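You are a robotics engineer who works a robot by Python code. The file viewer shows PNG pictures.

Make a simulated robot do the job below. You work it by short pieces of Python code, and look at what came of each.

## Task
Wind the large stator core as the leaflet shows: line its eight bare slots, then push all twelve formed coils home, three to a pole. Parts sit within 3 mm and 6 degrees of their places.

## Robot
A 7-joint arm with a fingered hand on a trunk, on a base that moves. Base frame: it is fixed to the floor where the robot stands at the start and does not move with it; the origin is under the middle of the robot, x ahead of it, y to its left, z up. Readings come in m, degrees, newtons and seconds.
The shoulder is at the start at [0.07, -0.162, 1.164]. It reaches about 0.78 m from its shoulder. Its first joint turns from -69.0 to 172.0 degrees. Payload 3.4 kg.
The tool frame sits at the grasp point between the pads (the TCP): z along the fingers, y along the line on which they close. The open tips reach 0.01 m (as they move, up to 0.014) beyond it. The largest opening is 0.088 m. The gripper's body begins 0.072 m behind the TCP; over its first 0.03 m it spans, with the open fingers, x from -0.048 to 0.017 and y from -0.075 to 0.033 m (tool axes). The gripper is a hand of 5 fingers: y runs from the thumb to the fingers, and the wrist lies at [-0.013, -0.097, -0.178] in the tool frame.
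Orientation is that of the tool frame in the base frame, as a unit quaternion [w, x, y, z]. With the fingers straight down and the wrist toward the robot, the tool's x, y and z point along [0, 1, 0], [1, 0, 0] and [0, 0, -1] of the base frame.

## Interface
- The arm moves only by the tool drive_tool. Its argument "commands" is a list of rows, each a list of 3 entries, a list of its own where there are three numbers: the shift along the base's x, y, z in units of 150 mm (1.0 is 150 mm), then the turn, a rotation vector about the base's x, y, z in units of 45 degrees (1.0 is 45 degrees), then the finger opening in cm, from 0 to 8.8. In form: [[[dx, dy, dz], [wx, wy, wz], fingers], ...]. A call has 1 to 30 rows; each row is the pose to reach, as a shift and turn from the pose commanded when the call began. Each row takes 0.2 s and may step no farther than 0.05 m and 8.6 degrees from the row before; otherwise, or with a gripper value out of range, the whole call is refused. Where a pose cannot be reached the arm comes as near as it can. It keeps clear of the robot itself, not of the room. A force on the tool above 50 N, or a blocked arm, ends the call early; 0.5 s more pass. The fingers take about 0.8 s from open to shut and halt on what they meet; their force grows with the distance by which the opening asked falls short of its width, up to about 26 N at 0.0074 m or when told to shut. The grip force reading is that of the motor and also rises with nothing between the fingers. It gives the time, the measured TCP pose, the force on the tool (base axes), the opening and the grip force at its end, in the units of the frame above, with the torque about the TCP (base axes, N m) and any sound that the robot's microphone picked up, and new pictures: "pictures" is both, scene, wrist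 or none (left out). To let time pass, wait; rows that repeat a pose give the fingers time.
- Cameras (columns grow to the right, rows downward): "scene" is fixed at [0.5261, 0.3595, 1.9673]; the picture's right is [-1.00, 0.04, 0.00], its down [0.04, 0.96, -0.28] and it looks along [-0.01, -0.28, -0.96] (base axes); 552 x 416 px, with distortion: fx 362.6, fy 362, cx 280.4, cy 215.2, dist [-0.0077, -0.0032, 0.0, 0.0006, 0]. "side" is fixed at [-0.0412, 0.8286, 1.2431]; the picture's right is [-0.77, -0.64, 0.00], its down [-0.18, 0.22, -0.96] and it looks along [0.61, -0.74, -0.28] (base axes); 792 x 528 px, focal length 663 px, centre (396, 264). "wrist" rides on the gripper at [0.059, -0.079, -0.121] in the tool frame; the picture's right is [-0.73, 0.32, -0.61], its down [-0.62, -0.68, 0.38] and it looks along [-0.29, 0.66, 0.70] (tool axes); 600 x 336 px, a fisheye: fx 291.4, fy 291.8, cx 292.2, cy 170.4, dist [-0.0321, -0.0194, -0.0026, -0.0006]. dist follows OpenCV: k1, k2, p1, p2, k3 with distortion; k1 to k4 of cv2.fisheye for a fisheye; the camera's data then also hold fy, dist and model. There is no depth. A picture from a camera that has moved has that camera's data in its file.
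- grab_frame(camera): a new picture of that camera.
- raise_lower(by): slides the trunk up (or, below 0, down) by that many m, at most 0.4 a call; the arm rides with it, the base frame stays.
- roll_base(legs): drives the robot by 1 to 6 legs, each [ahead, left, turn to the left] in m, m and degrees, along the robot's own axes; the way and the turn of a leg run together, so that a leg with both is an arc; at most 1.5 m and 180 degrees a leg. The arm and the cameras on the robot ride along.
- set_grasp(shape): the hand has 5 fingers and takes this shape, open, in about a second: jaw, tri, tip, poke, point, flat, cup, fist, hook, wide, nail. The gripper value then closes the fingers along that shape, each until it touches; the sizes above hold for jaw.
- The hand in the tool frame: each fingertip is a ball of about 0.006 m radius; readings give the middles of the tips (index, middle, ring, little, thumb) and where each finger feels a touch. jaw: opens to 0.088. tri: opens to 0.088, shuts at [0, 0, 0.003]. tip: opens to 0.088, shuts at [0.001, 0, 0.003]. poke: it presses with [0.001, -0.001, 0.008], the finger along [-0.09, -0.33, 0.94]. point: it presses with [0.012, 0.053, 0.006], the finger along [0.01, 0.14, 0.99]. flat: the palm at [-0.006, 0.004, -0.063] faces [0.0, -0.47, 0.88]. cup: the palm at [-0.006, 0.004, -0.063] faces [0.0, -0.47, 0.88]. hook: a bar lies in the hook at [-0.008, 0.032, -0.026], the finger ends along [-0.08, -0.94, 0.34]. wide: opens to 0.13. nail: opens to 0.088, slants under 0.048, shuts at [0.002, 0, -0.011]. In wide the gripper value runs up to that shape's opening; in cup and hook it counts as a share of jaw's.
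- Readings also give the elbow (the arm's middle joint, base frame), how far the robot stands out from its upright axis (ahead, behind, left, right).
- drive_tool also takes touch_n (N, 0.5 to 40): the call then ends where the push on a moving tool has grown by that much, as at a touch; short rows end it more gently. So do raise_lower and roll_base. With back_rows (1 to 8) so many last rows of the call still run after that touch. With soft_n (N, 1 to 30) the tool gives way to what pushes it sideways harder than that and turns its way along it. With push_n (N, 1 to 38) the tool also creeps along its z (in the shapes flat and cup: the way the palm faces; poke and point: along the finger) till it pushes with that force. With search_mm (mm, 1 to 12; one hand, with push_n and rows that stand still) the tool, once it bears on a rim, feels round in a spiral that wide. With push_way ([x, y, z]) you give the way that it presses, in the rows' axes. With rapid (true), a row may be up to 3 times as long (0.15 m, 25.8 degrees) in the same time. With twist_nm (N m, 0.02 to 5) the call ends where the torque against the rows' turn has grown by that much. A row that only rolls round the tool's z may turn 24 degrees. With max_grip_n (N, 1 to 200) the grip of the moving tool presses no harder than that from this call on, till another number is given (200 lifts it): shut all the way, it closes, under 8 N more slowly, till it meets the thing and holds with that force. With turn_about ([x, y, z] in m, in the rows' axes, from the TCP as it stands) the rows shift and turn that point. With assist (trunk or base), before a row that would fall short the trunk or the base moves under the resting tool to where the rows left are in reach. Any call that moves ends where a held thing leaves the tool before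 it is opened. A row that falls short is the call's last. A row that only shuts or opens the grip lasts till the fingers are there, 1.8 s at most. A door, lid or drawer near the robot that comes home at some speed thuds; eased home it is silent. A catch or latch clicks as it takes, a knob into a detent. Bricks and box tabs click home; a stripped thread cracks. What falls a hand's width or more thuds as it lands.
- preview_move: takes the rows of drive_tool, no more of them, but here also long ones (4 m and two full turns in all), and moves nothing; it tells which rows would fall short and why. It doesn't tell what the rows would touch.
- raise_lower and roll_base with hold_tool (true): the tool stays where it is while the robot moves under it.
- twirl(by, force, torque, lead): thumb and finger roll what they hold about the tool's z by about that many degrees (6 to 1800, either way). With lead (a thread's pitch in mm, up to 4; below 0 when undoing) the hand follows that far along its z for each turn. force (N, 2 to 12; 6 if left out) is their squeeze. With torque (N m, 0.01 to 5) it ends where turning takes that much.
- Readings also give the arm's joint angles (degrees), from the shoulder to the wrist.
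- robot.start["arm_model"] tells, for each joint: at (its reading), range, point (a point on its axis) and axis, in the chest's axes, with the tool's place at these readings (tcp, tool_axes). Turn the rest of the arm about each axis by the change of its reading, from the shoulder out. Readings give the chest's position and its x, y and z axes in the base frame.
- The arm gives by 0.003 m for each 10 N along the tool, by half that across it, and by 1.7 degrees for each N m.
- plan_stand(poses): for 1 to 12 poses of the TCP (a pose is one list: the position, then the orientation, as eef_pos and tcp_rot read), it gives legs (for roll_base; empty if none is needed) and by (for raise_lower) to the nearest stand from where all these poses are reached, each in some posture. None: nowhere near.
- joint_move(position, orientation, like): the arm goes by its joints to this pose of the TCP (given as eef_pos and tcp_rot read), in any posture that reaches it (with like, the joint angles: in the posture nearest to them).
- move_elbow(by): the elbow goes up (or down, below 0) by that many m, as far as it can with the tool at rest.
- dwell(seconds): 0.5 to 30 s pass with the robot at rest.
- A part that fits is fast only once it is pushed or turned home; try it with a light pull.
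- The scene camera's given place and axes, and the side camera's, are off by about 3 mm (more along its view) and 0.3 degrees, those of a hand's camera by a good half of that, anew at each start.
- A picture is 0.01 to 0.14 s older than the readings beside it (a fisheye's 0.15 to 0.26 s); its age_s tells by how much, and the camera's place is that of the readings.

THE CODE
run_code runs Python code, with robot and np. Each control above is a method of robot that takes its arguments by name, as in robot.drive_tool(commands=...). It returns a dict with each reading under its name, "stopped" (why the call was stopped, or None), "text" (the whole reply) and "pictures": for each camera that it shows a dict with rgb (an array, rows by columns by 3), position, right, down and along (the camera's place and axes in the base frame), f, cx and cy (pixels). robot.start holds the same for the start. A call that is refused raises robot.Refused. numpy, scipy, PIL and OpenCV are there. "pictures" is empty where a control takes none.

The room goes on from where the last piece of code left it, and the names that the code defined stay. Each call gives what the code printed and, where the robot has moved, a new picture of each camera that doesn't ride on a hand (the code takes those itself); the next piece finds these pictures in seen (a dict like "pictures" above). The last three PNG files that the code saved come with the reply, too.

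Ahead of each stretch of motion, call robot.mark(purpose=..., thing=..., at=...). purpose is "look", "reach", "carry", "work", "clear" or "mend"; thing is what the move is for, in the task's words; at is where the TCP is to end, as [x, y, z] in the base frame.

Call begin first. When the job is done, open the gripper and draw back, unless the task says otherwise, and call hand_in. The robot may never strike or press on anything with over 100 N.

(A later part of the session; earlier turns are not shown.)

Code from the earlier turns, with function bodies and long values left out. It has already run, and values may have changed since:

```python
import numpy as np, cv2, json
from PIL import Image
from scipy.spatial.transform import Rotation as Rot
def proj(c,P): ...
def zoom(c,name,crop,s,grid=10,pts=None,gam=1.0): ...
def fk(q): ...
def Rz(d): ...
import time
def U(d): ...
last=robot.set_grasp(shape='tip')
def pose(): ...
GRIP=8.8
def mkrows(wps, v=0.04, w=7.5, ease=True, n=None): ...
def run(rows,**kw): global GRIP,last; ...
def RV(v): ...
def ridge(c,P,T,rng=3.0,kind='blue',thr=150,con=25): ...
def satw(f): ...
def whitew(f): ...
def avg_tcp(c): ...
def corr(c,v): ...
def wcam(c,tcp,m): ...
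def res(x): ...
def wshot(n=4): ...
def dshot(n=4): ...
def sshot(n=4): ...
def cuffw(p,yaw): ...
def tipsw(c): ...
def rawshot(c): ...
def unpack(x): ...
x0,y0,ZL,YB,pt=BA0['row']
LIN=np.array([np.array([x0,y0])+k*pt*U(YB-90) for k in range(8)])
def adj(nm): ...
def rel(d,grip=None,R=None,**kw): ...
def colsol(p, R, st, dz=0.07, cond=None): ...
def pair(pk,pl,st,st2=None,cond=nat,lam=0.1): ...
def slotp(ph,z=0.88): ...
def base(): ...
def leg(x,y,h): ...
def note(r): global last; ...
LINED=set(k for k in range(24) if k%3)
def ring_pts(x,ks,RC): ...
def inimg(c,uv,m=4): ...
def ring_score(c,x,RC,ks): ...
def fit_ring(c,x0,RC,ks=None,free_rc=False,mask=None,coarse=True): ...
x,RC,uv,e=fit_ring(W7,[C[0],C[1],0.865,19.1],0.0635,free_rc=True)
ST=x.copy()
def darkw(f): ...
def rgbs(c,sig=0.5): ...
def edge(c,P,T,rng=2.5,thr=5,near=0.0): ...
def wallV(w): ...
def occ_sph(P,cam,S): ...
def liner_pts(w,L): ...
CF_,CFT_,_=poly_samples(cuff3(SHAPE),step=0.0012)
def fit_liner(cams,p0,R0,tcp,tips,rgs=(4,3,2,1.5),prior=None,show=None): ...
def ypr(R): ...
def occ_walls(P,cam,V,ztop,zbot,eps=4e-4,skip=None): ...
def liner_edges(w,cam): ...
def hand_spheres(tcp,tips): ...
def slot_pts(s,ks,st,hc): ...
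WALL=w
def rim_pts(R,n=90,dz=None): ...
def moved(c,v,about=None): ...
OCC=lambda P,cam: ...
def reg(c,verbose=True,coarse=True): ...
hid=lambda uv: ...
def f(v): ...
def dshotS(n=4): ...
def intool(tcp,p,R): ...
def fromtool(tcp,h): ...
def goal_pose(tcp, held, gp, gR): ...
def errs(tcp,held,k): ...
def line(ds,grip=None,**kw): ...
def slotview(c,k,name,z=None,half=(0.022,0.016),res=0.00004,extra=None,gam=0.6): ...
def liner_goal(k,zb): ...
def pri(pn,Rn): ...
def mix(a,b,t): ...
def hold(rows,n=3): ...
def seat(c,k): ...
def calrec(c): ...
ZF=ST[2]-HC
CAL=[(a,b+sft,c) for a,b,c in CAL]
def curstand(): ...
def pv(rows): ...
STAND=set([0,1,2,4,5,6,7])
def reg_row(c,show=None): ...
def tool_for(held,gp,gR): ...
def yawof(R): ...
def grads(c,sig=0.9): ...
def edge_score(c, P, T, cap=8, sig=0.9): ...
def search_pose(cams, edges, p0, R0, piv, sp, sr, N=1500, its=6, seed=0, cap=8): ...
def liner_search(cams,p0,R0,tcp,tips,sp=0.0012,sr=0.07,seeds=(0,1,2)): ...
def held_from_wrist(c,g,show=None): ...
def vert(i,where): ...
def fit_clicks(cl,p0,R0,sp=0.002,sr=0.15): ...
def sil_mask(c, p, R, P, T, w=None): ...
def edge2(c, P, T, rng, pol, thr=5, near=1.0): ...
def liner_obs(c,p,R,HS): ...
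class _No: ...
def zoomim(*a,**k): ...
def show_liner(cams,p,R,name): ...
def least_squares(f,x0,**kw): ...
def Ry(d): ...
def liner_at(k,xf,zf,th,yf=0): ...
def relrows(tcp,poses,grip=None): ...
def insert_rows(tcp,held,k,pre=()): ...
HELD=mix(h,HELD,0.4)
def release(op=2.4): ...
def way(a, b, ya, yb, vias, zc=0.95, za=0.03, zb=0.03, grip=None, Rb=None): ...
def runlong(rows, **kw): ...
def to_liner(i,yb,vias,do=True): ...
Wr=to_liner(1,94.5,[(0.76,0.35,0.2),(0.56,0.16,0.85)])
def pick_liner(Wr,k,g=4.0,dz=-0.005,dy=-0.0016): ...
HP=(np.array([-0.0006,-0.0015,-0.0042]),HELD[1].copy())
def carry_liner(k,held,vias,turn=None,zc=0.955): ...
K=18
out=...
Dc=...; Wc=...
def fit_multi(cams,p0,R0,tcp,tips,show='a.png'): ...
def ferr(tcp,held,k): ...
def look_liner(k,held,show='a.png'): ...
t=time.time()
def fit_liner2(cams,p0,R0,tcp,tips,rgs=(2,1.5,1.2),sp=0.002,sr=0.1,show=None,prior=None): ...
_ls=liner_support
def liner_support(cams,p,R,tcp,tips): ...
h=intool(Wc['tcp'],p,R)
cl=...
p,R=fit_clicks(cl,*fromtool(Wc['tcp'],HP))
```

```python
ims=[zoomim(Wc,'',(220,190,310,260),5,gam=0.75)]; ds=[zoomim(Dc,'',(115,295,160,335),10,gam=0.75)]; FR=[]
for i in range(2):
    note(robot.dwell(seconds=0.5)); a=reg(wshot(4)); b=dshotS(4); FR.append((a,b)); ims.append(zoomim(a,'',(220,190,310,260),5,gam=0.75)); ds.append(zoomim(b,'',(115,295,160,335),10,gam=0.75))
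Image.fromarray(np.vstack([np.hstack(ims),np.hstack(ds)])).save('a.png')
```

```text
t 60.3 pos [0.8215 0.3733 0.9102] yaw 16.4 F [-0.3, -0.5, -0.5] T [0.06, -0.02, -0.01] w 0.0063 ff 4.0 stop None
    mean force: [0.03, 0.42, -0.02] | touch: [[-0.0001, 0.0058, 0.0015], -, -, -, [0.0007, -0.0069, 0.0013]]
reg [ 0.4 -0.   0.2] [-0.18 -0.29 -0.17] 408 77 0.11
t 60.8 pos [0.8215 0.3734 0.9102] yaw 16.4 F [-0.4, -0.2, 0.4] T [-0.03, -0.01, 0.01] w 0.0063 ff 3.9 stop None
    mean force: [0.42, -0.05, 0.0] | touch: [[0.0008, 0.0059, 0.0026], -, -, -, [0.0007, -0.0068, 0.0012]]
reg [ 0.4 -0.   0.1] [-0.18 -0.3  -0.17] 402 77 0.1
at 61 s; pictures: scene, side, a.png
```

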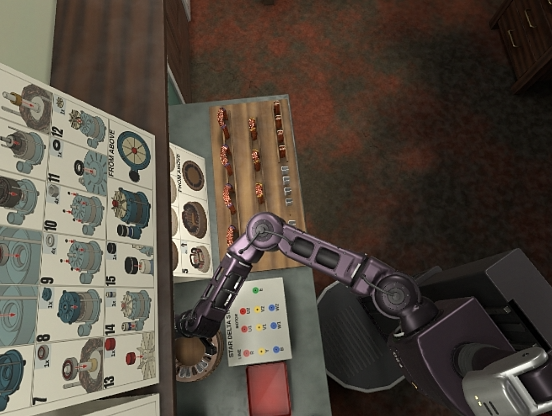

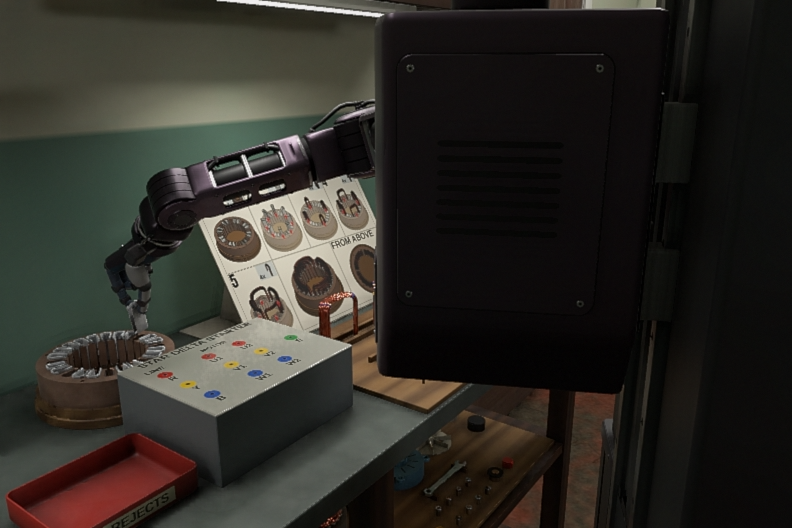

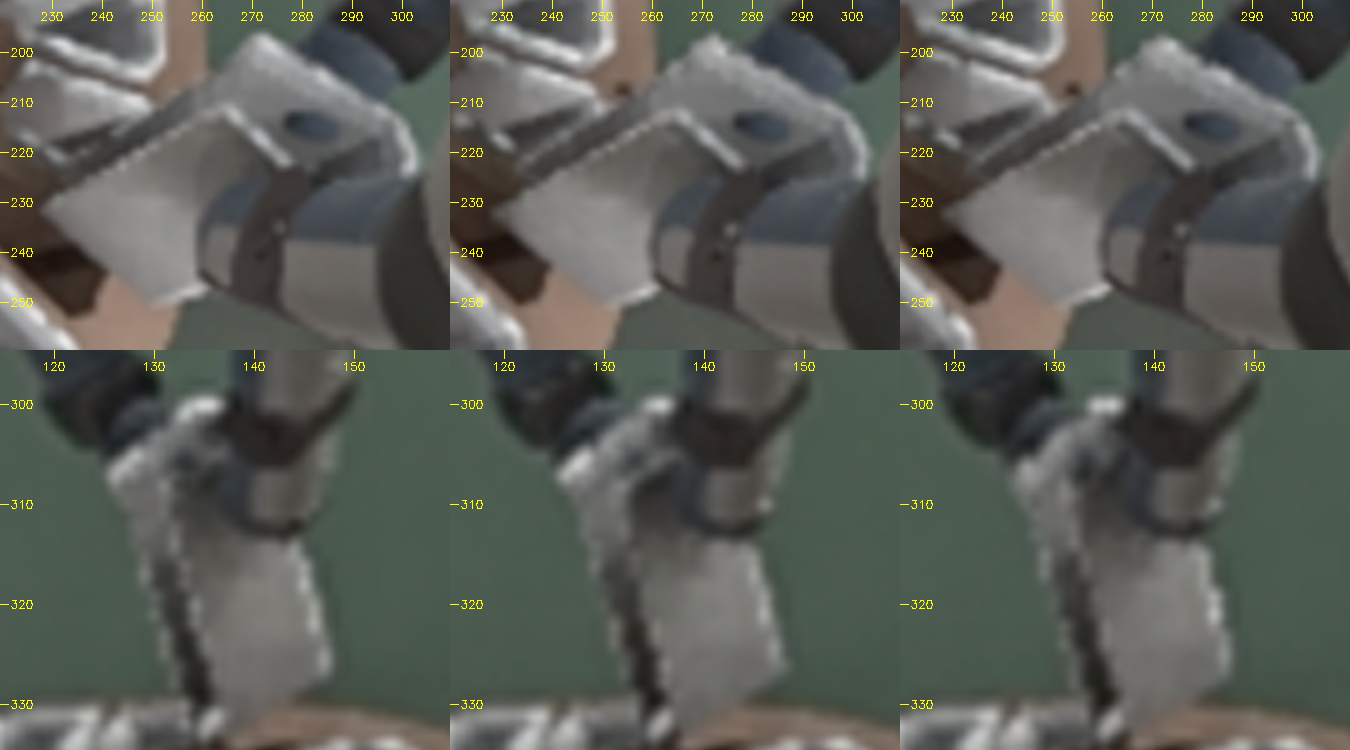

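```python
Wc,Dc=FR[-1]; Wc['zmin']=ZF-0.004; Dc['zmin']=ZF+0.005
CAL=CAL[:3]; calrec(Wc)
p,R,e,n=fit_multi([Wc,Dc],*fromtool(Wc['tcp'],HP),Wc['tcp'],Wc['tips']); h=intool(Wc['tcp'],p,R); ferr(Wc['tcp'],h,K)
```

```text
support [2.51 2.5  2.49 2.48 2.46 2.24 2.05 1.83 1.38 1.38 1.37 1.21]
front foot (x,y,z) mm [-5.1  1.4  8.1] ypr [ -4.4 -12.7   2.3] in tool [ 1.2 -0.8 -4.6]
at 61 s; pictures: a.png
```

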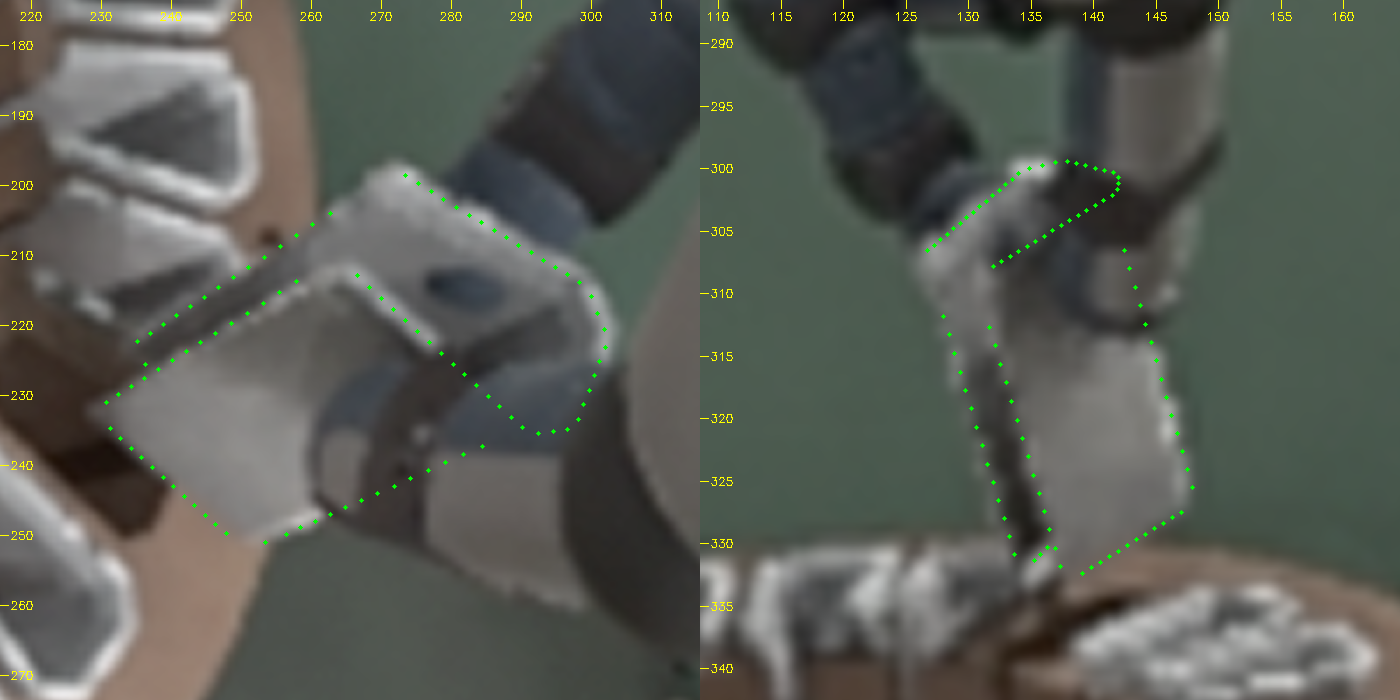

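```python
def do_insert(Wc,h,k):
    rows=insert_rows(Wc['tcp'],h,k,pre=[(-6.5,5,10),(-6.5,2.5,10),(-6.5,1,10)])
    if not pv(rows): return
    r=run(hold(rows,1),touch_n=3)
    W_=reg(wshot(4)); D_=dshotS(4); ferr(W_['tcp'],h,k); show_liner([W_,D_],*fromtool(W_['tcp'],h),'a.png'); return W_,D_
Wc,Dc=do_insert(Wc,h,K)
```

```text
14 every row is in reach
t 63.3 pos [0.8219 0.3756 0.8983] yaw 19.9 F [0.9, 0.0, 0.0] T [-0.01, -0.03, 0.0] w 0.0064 ff 3.7 stop stopped in row 10: the force on the tool changed by as much as was asked; the commanded pose now lies on the row's line, as far along as the tool got
    touch: [[0.0008, 0.0047, 0.0027], -, -, -, [-0.0003, -0.0054, 0.0026]] | joints allow a turn about the tool's z of: [100.0, -80.0] | stopped in row 10: the force on the tool changed by as much as was asked; the commanded pose now lies on the row's line, as far along as the tool got
reg [-0.9  0.5 -1.3] [-0.15 -0.19 -0.14] 391 73 0.1
front foot (x,y,z) mm [-12.2   0.2  -5. ] ypr [-0.1 -8.4 -0.2] in tool [ 1.2 -0.8 -4.6]
at 63 s; pictures: scene, side, a.png
```

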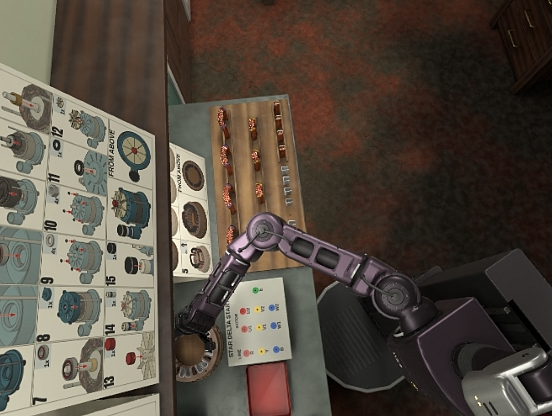

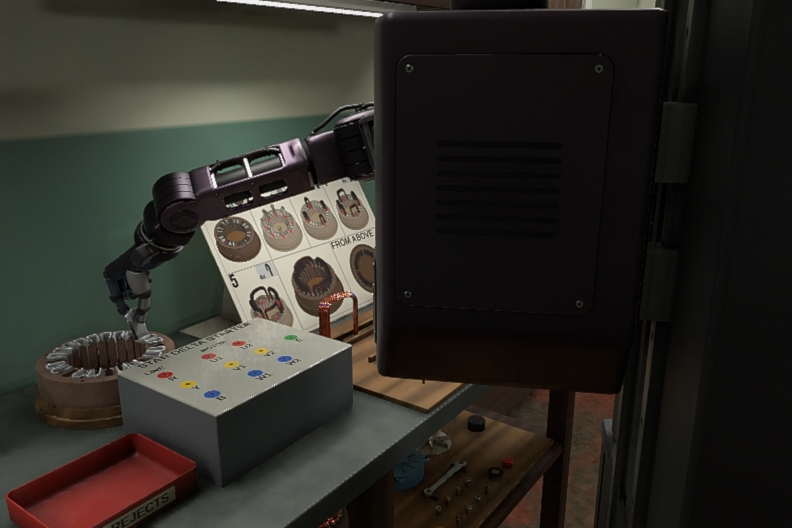

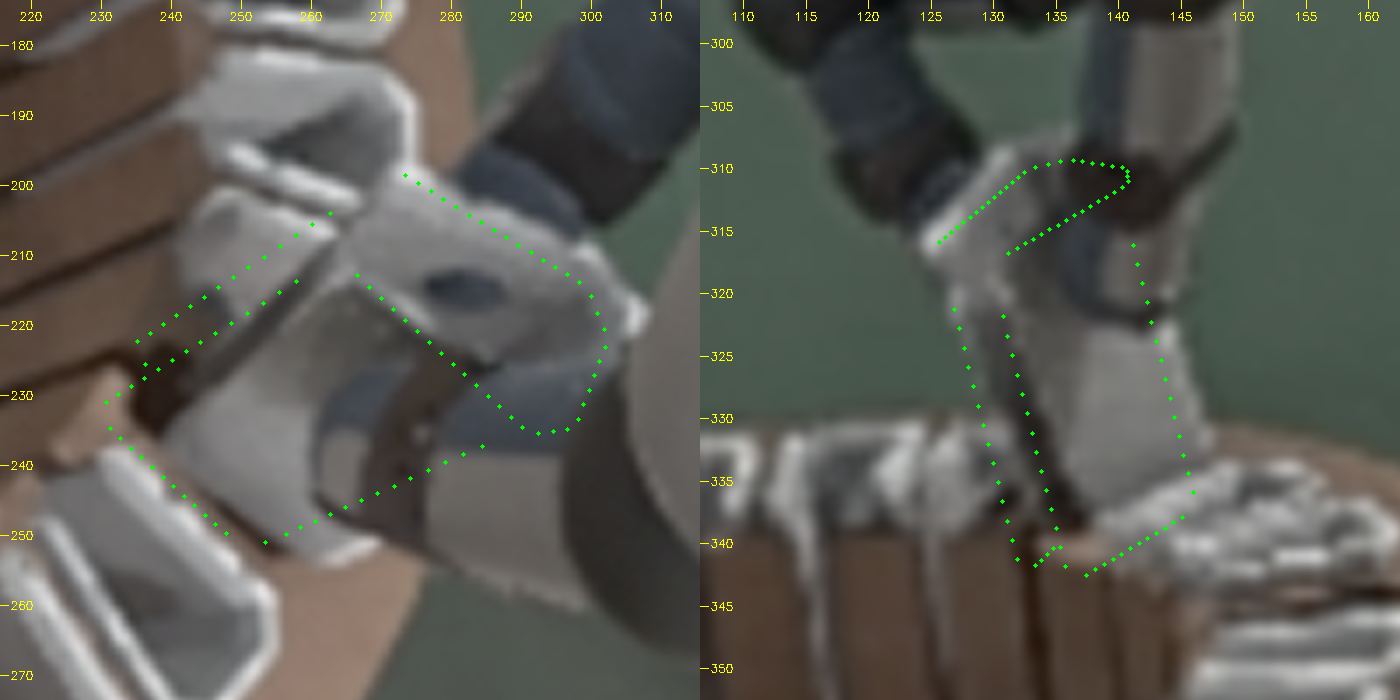

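```python
Wc['zmin']=ZF+0.001; Dc['zmin']=ZF+0.006
p,R=fromtool(Wc['tcp'],h); piv=Wc['tcp'][0]-[0,0,0.003]; Rv=RV(-np.radians(8)*np.r_[U(ST[3]+15*K+90),0]); p=piv+Rv@(p-piv); R=Rv@R
p,R,e,n=fit_multi([Wc,Dc],p,R,Wc['tcp'],Wc['tips']); h2=intool(Wc['tcp'],p,R); ferr(Wc['tcp'],h2,K)
def corners(tcp,held,k):
    p,R=fromtool(tcp,held); Rk=Rz(ST[3]+15*k); V=np.c_[wallV(WALL),np.full(6,-WALL[6])]
    print(np.round(((V@R.T+p-np.r_[ST[:2],ZF])@Rk-[RC,0,0])*1000,1).tolist())
corners(Wc['tcp'],h2,K); slotview(Wc,K,'b.png');
```

```text
support [2.69 2.69 2.68 2.68 2.62 2.6  2.59 2.55 1.6  1.52 1.45 1.37]
front foot (x,y,z) mm [-5.8  0.5 -3.7] ypr [  1.3 -16.5  -0.5] in tool [ 1.  -0.3 -6.1]
[[-5.9, 4.0, -3.8], [11.6, 7.1, 1.4], [13.6, 4.6, 2.0], [13.8, -2.7, 2.1], [11.8, -5.3, 1.5], [-5.7, -3.0, -3.7]]
at 63 s; pictures: a.png, b.png
```

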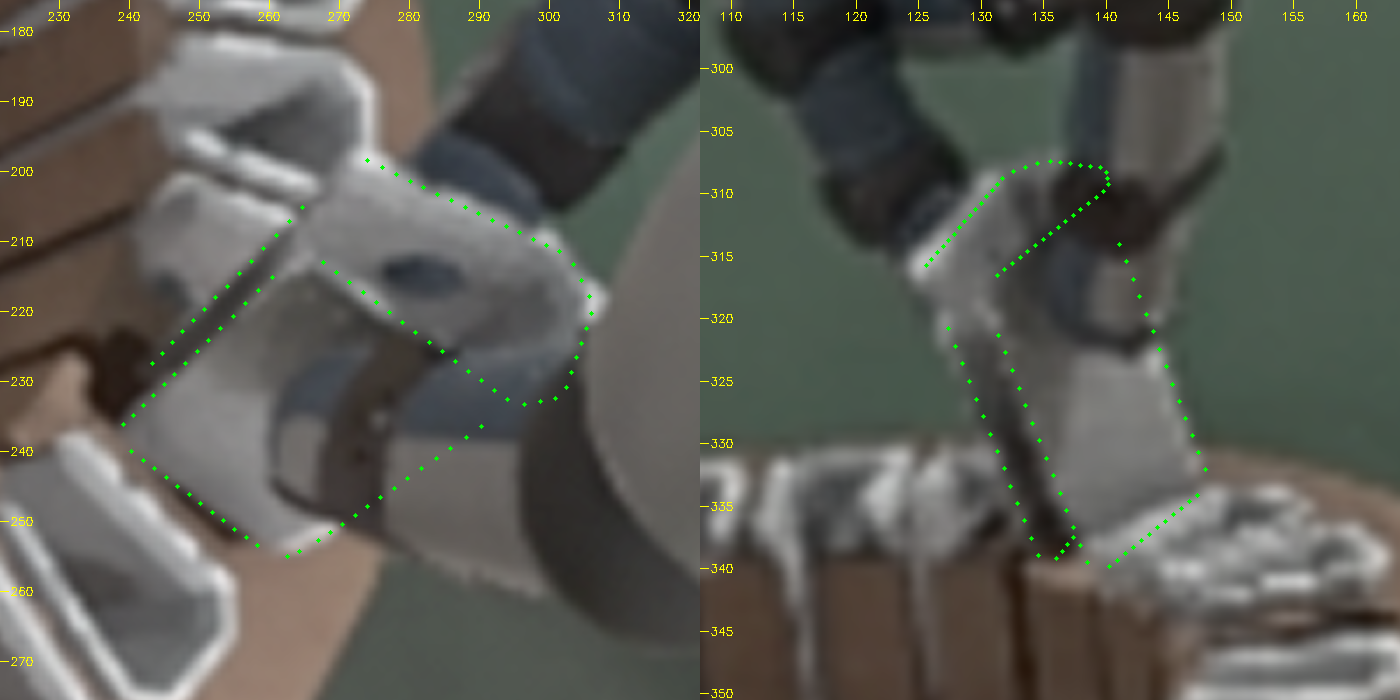

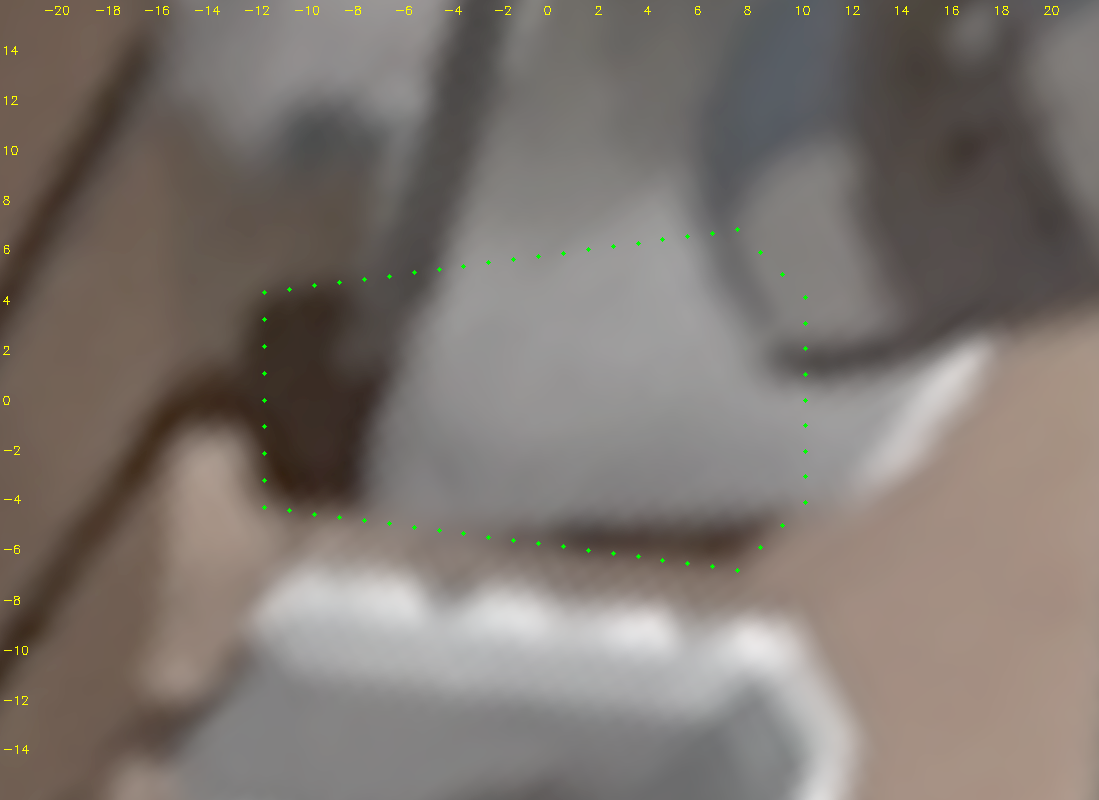

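```python
TILT=[(-8.5,0,15),(-9,-1.8,15),(-10.5,-2.1,14),(-11.2,-2.2,11),(-11.3,-3,8),(-11.3,-5,6),(-11.2,-7.5,3),(-11.1,-10,1),(-11,-14,0)]
def insert_rows(tcp,held,k,path):
    poses=[tool_for(held,*liner_at(k,*a)) for a in path]; zend=ST[2]+0.012; p,R=poses[-1]
    for z in np.linspace(p[2],zend,4)[1:]: poses.append((np.r_[p[:2],z],R))
    return relrows(tcp,poses)
def do_insert(Wc,h,k,path=None):
    path=path or [(-8.5,5,15),(-8.5,2.5,15),(-8.5,1,15)]+TILT
    rows=insert_rows(Wc['tcp'],h,k,path)
    if not pv(rows): return
    r=run(hold(rows,1),touch_n=3)
    W_=reg(wshot(4)); D_=dshotS(4); ferr(W_['tcp'],h,k); show_liner([W_,D_],*fromtool(W_['tcp'],h),'a.png'); return W_,D_
robot.mark(purpose='mend',thing='slot liner',at=[0.822,0.37,0.877])
Wc,Dc=do_insert(Wc,h2,K,[(-5.9,-1.8,16.5),(-7,-1.6,16),(-8.8,-1.7,15)]+TILT[2:])
```

```text
13 every row is in reach
t 66.2 pos [0.8233 0.3705 0.8788] yaw 18.0 F [-1.8, -0.6, 0.8] T [0.0, 0.02, -0.04] w 0.0062 ff 4.0 stop None
    touch: [[-0.0005, 0.0051, 0.0031], -, -, -, [-0.0005, -0.0059, 0.0034]] | joints allow a turn about the tool's z of: [110.0, 0.0]
reg [-0.2  0.8  1.5] [-0.17 -0.14 -0.15] 383 64 0.1
front foot (x,y,z) mm [-11.1   1.3 -18.8] ypr [-0.  -0.1  0.3] in tool [ 1.  -0.3 -6.1]
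at 66 s; pictures: scene, side, a.png
```

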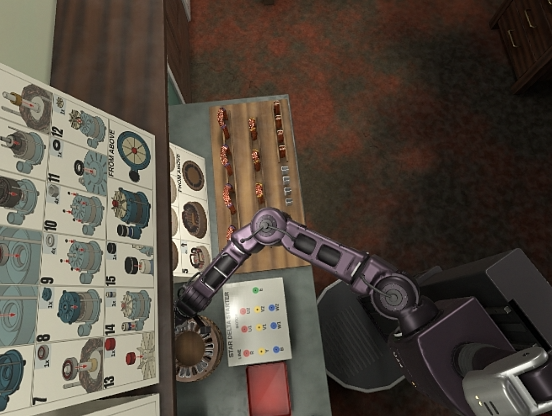

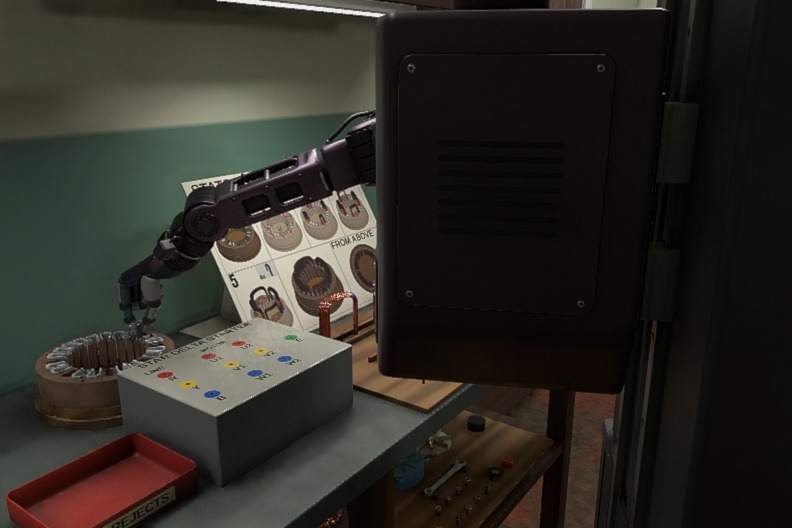

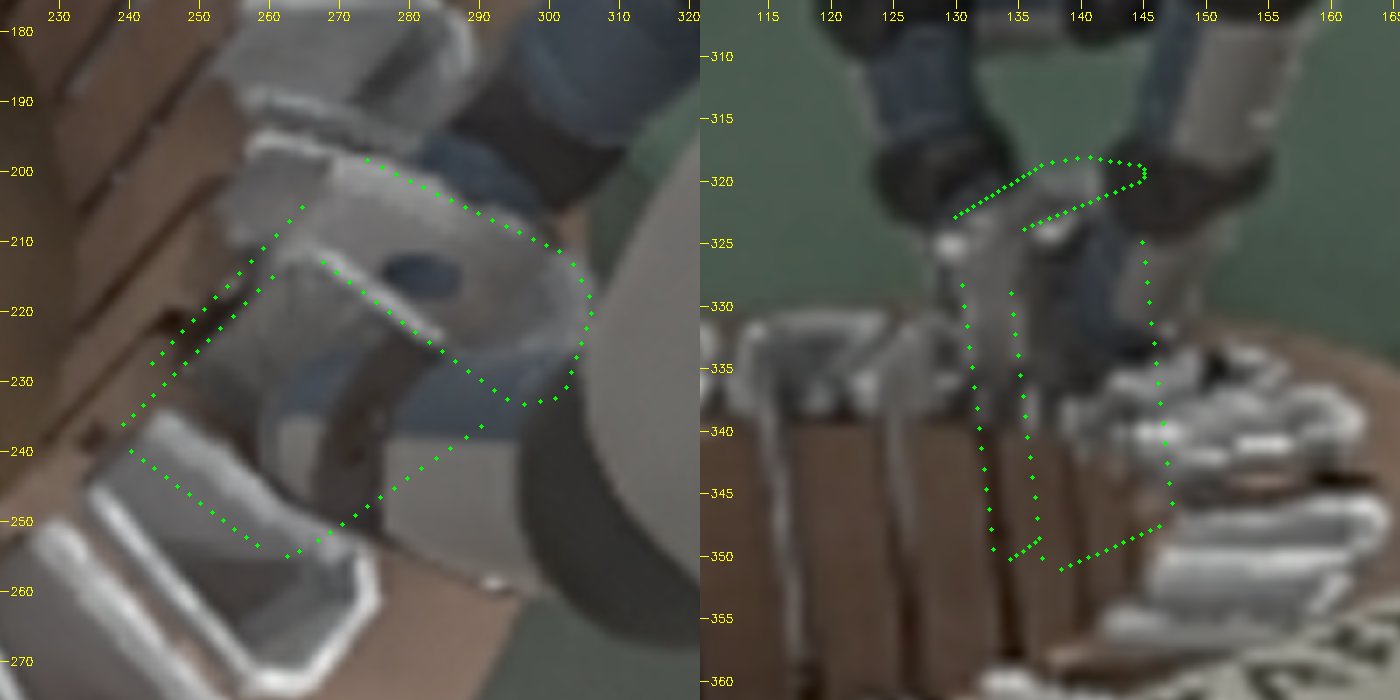

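```python
def settle(t=0.5):
    global last
    last=robot.dwell(seconds=t)
def to_liner(i,yb,vias,do=True,ya=None):
    p0,R0=pose(); b=np.r_[LIN[i]+[0.002,0],0.872]; wps=way(p0,b,yawof(R0) if ya is None else ya,yb,vias,zc=0.945,grip=2.4)
    ok=pv(mkrows(wps+[(b-[0,0,0.026],None,None)],v=0.048,w=8.4,ease=False)[:30])
    if ok and do:
        robot.mark(purpose='reach',thing='slot liner',at=[*map(float,LIN[i]),0.848])
        runlong(hold(mkrows(wps,v=0.042),1)); settle(); print(last['joint angles'],last['elbow']); return reg_row(wshot(6),'b.png')
def carry_liner(k,held,vias,turn=None,zc=0.955):
    p0,R0=pose(); gp,gR=tool_for(held,*liner_at(k,-8.5,7.5,15)); ya=yawof(R0); yb=yawof(gR) if turn is None else turn
    wps=way(p0,gp,ya,yb,vias,zc=zc,za=0.04,zb=0.022,Rb=gR); end=tool_for(held,*liner_at(k,-11,-26,0))
    rows=mkrows(wps,v=0.038); chk=mkrows(wps+[(end[0],end[1],None)],v=0.048,w=8.4,ease=False)
    if not pv(chk[:30]): return None
    robot.mark(purpose='carry',thing='slot liner',at=[float(v) for v in end[0]])
    runlong(hold(rows,1)); settle(0.7); print(last['joint angles'],last['elbow']); return look_liner(k,held)
HP=mix(HP,h,0.5)
release(); zoom(wshot(4),'a.png',(180,150,340,300),6,gam=0.7); LINED.add(K)
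Wr=to_liner(2,94.5,[(0.74,0.32,0.15),(0.56,0.14,0.85)])
```

```text
t 67.8 pos [0.8236 0.3709 0.8786] yaw 18.0 F [0.1, 0.6, -0.6] T [-0.01, 0.02, 0.0] w 0.0218 ff 0.0 stop None
    mean force: [-0.21, -0.16, 0.1] | joints allow a turn about the tool's z of: [110.0, 0.0]
13 every row is in reach
t 72.2 pos [0.4803 0.0652 0.871 ] yaw 94.2 F [-0.2, 0.0, -0.1] T [0.02, 0.01, 0.01] w 0.0219 ff 0.0 stop None
    joints allow a turn about the tool's z of: [120.0, -110.0]
[84.4, 124.5, -118.8, 93.8, 131.7, -67.6, -116.5] [0.2816, 0.0089, 1.195]
row reg [-1.3  1.6 -1.8] [-0.04  0.02 -0.01] 20 67 0.19
at 73 s; pictures: scene, side, a.png, b.png
```

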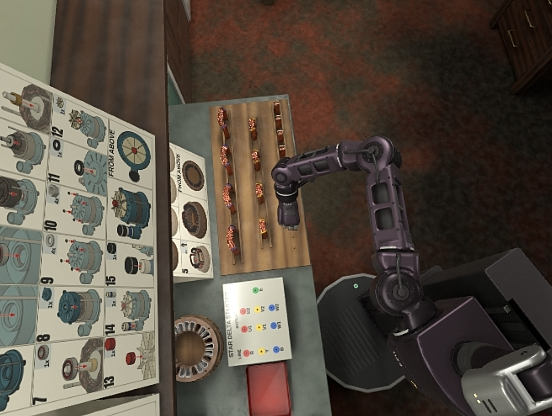

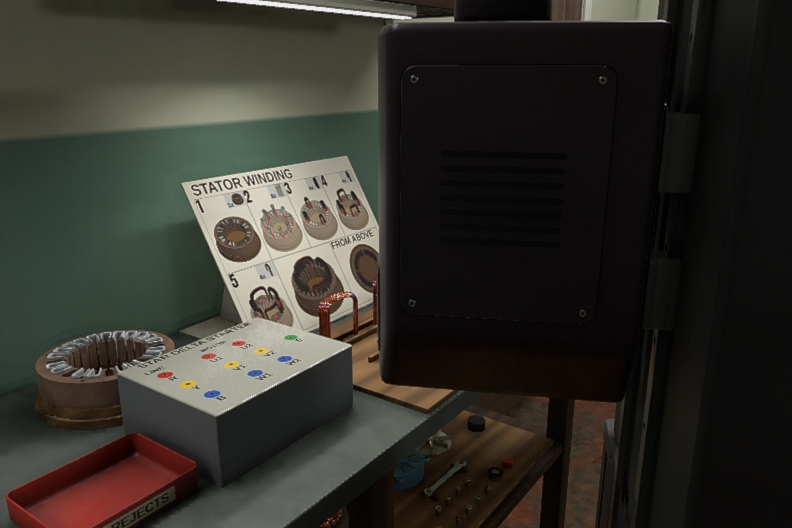

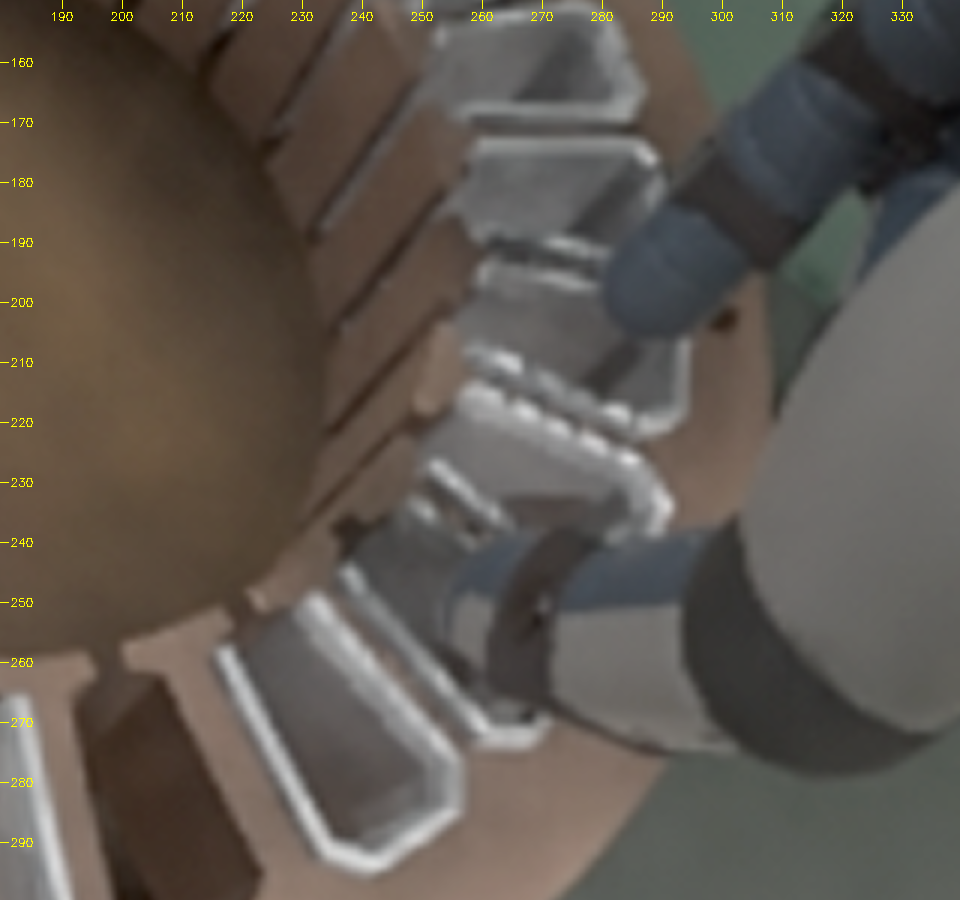

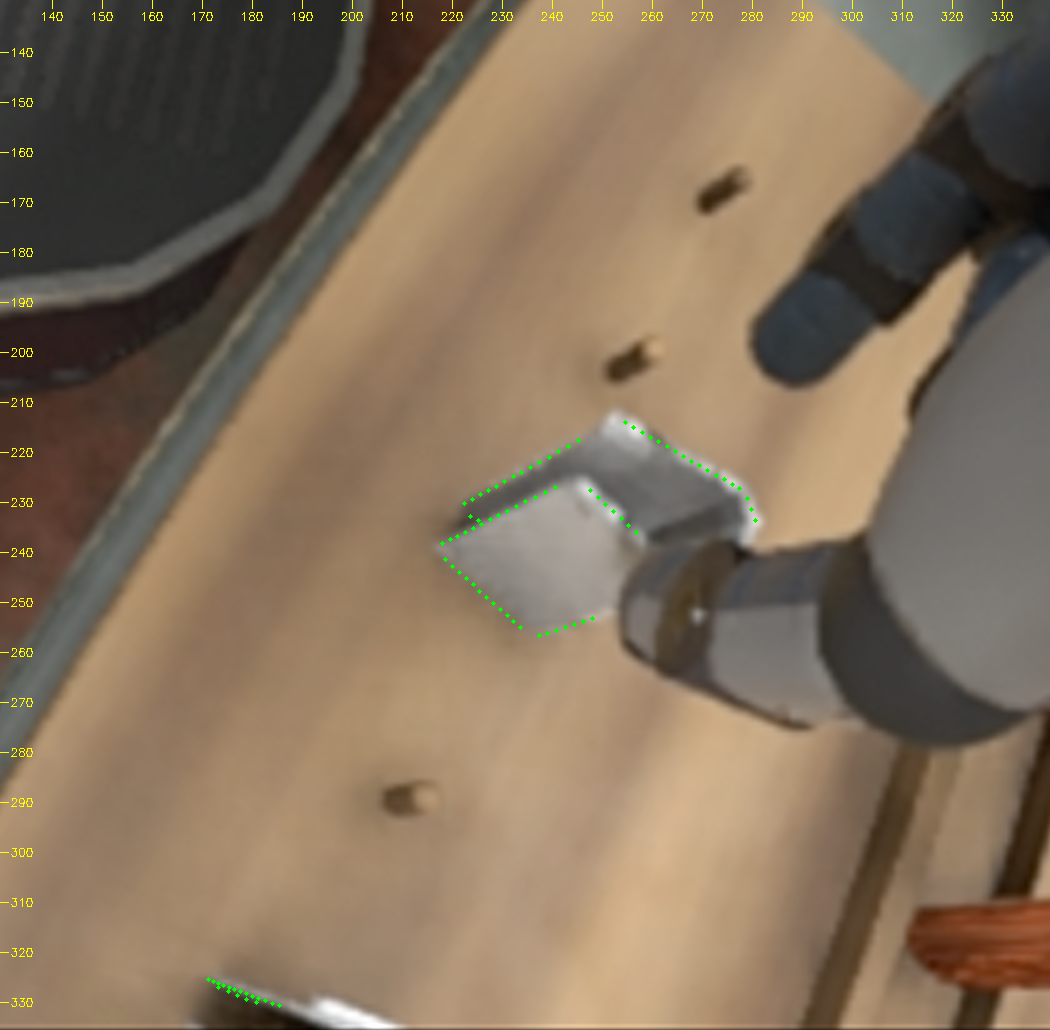

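```python
pick_liner(Wr,2,dz=-0.0045,dy=-0.0012)
K=15; out=None
if 0.004<last['gripper_width']<0.012: out=carry_liner(K,HP,[(0.53,0.11,0.1),(0.63,0.21,0.5),(0.73,0.32,0.92)])
if out:
    Wc,Dc,h=out; zoom(Wc,'b.png',(20,40,340,336),4,gam=0.8,pts=proj(Wc,ring_pts(ST,sorted(LINED),RC)[0][::2]))
    for k in (0,21,18): seat(Wc,k)
```

```text
shift [  0.7  -1.  -21.5]
t 75.1 pos [0.4815 0.0647 0.8498] yaw 94.7 F [0.2, -0.2, 0.2] T [0.02, 0.0, -0.04] w 0.0053 ff 4.0 stop None
    mean force: [-0.19, 0.11, 0.1] | touch: [[0.0001, 0.0061, 0.0015], -, -, -, [0.0, -0.0067, 0.0011]] | joints allow a turn about the tool's z of: [120.0, -110.0]
20 every row is in reach
t 81.0 pos [0.775  0.378  0.9099] yaw -26.7 F [-0.5, 0.3, 0.1] T [-0.01, 0.01, -0.01] w 0.0076 ff 4.3 stop None
    touch: [[0.0007, 0.0055, 0.0018], -, -, -, [0.0006, -0.0082, 0.0011]] | joints allow a turn about the tool's z of: [20.0, -140.0]
[102.5, 43.9, -133.6, 89.8, 61.4, -78.6, 107.1] [0.5908, 0.265, 1.2248]
reg [ 1.4  0.1 -0.2] [-0.06 -0.05 -0.07] 476 83 0.1
support [2.19 2.18 2.18 2.17 2.17 2.16 2.13 2.07 1.85 1.35 1.22 1.15]
front foot (x,y,z) mm [-8.1  1.4  7.3] ypr [ -7.5 -13.7   2. ] in tool [ 0.5 -1.5 -3.7]
slot 0 cuff offset mm (at ring height) [-0.26 -0.04] yaw -1.2 25
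slot 21 cuff offset mm (at ring height) [0.31 0.05] yaw -1.4 27
slot 18 cuff offset mm (at ring height) [ 0.34 -0.04] yaw -0.3 30
at 82 s; pictures: scene, side, a.png, b.png
```

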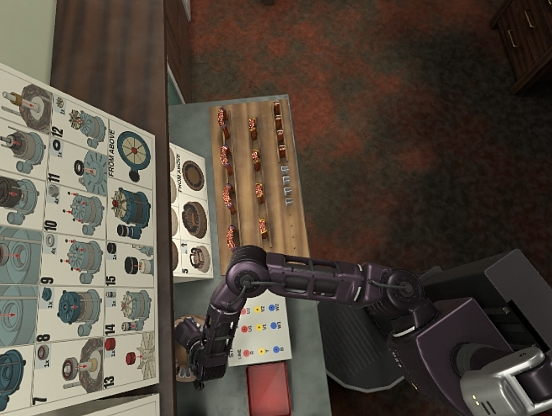

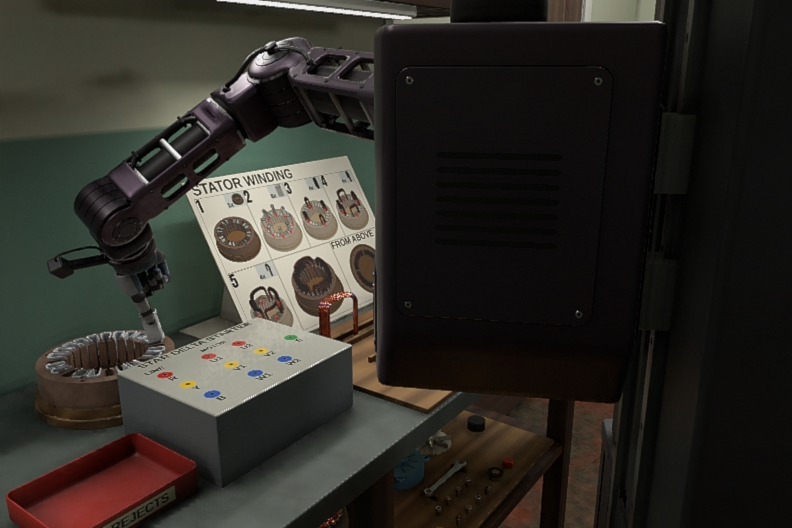

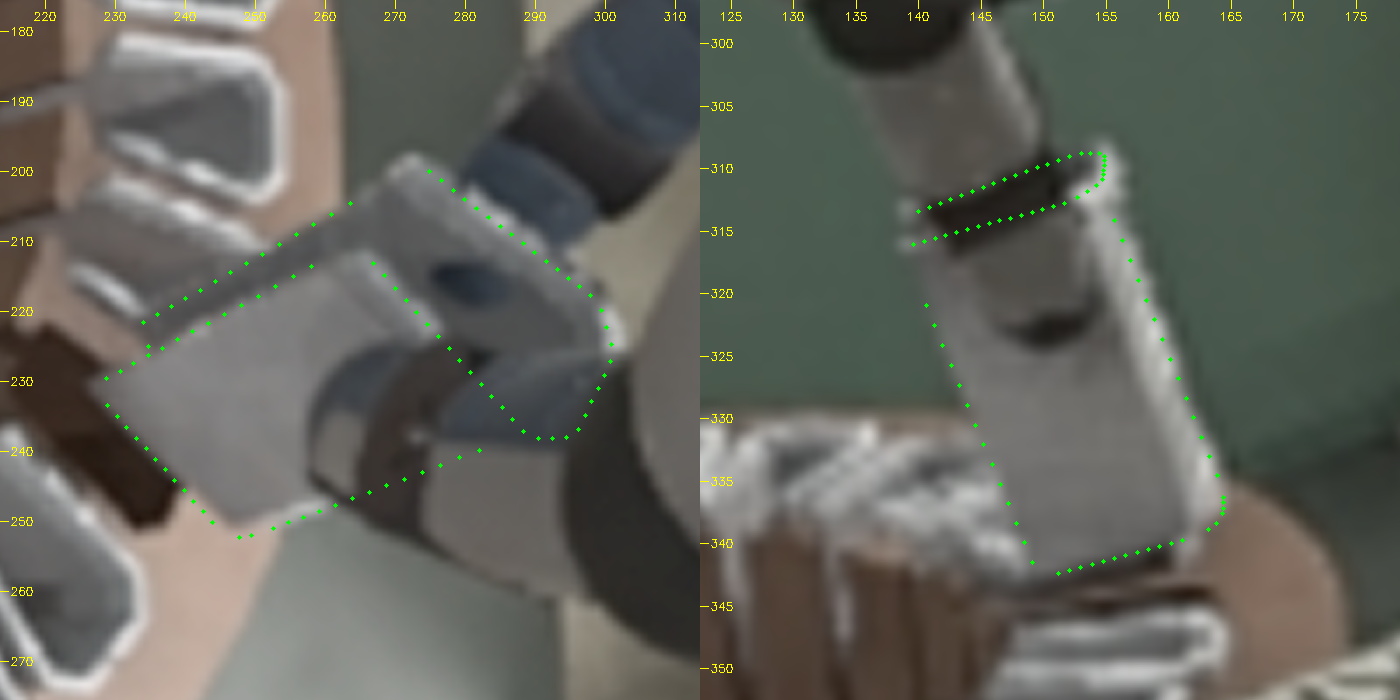

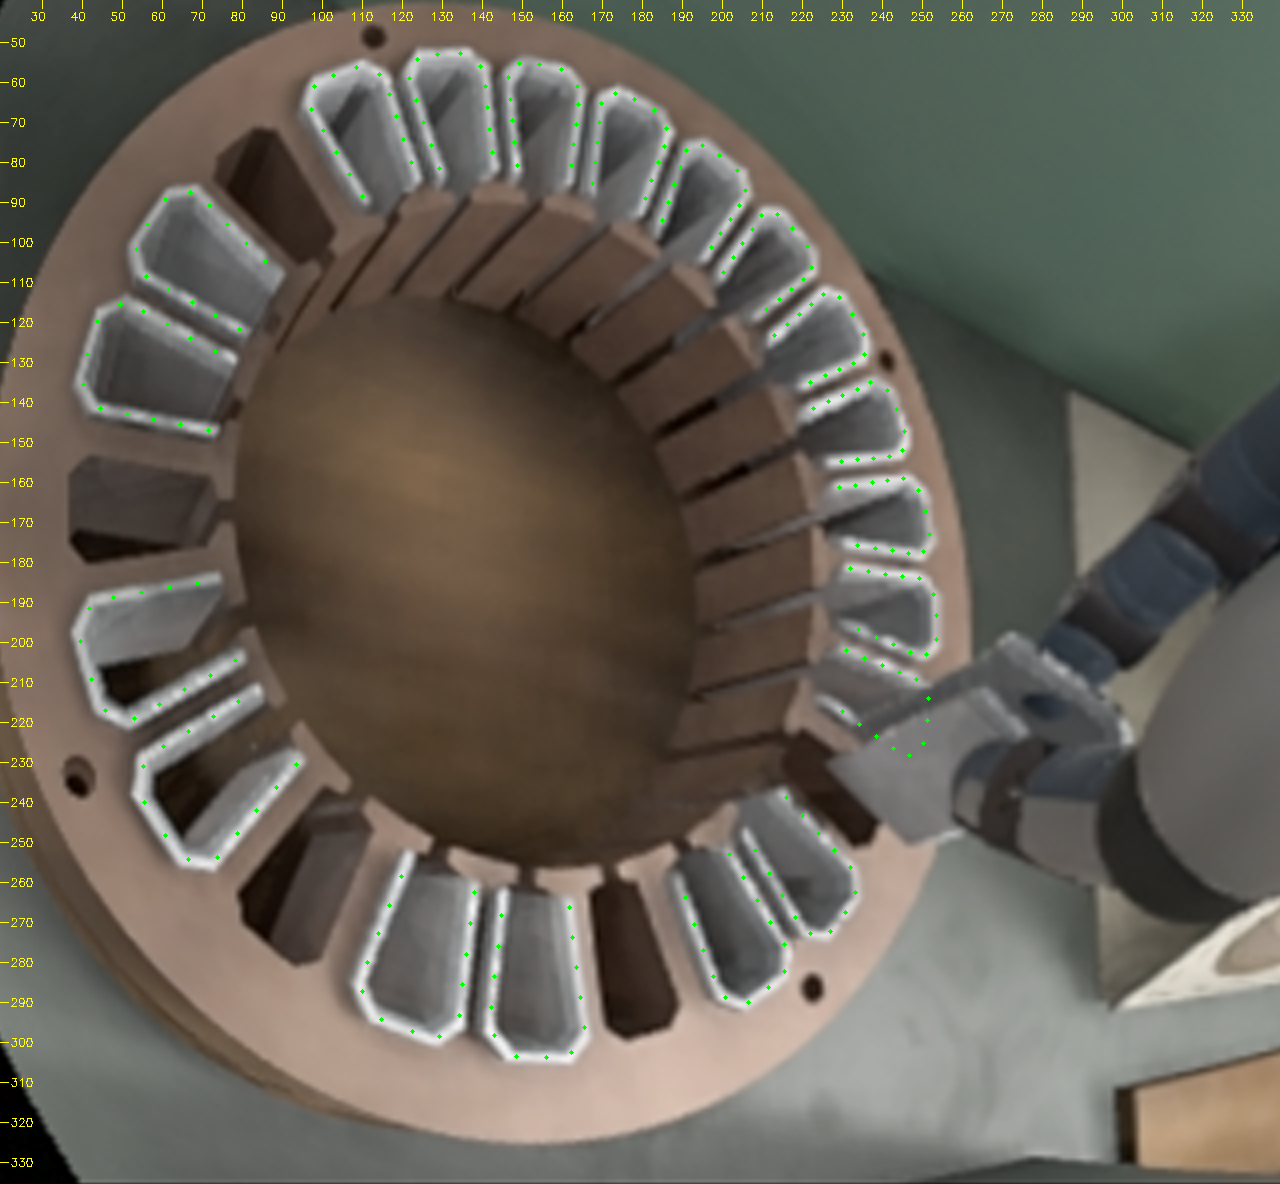

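```python
Wc,Dc=do_insert(Wc,h,K)
```

```text
15 every row is in reach
t 85.1 pos [0.7732 0.3723 0.8768] yaw -20.2 F [0.3, 1.2, 1.7] T [-0.01, 0.01, -0.01] w 0.0073 ff 4.1 stop None
    touch: [[0.0009, 0.0059, 0.0017], -, -, -, [0.0011, -0.008, 0.0012]] | joints allow a turn about the tool's z of: [70.0, -60.0]
reg [-0.1 -0.5  1.6] [-0.12 -0.06 -0.07] 438 75 0.11
front foot (x,y,z) mm [-10.7  -0.5 -22.7] ypr [-0.   0.3 -0. ] in tool [ 0.5 -1.5 -3.7]
at 85 s; pictures: scene, side, a.png
```

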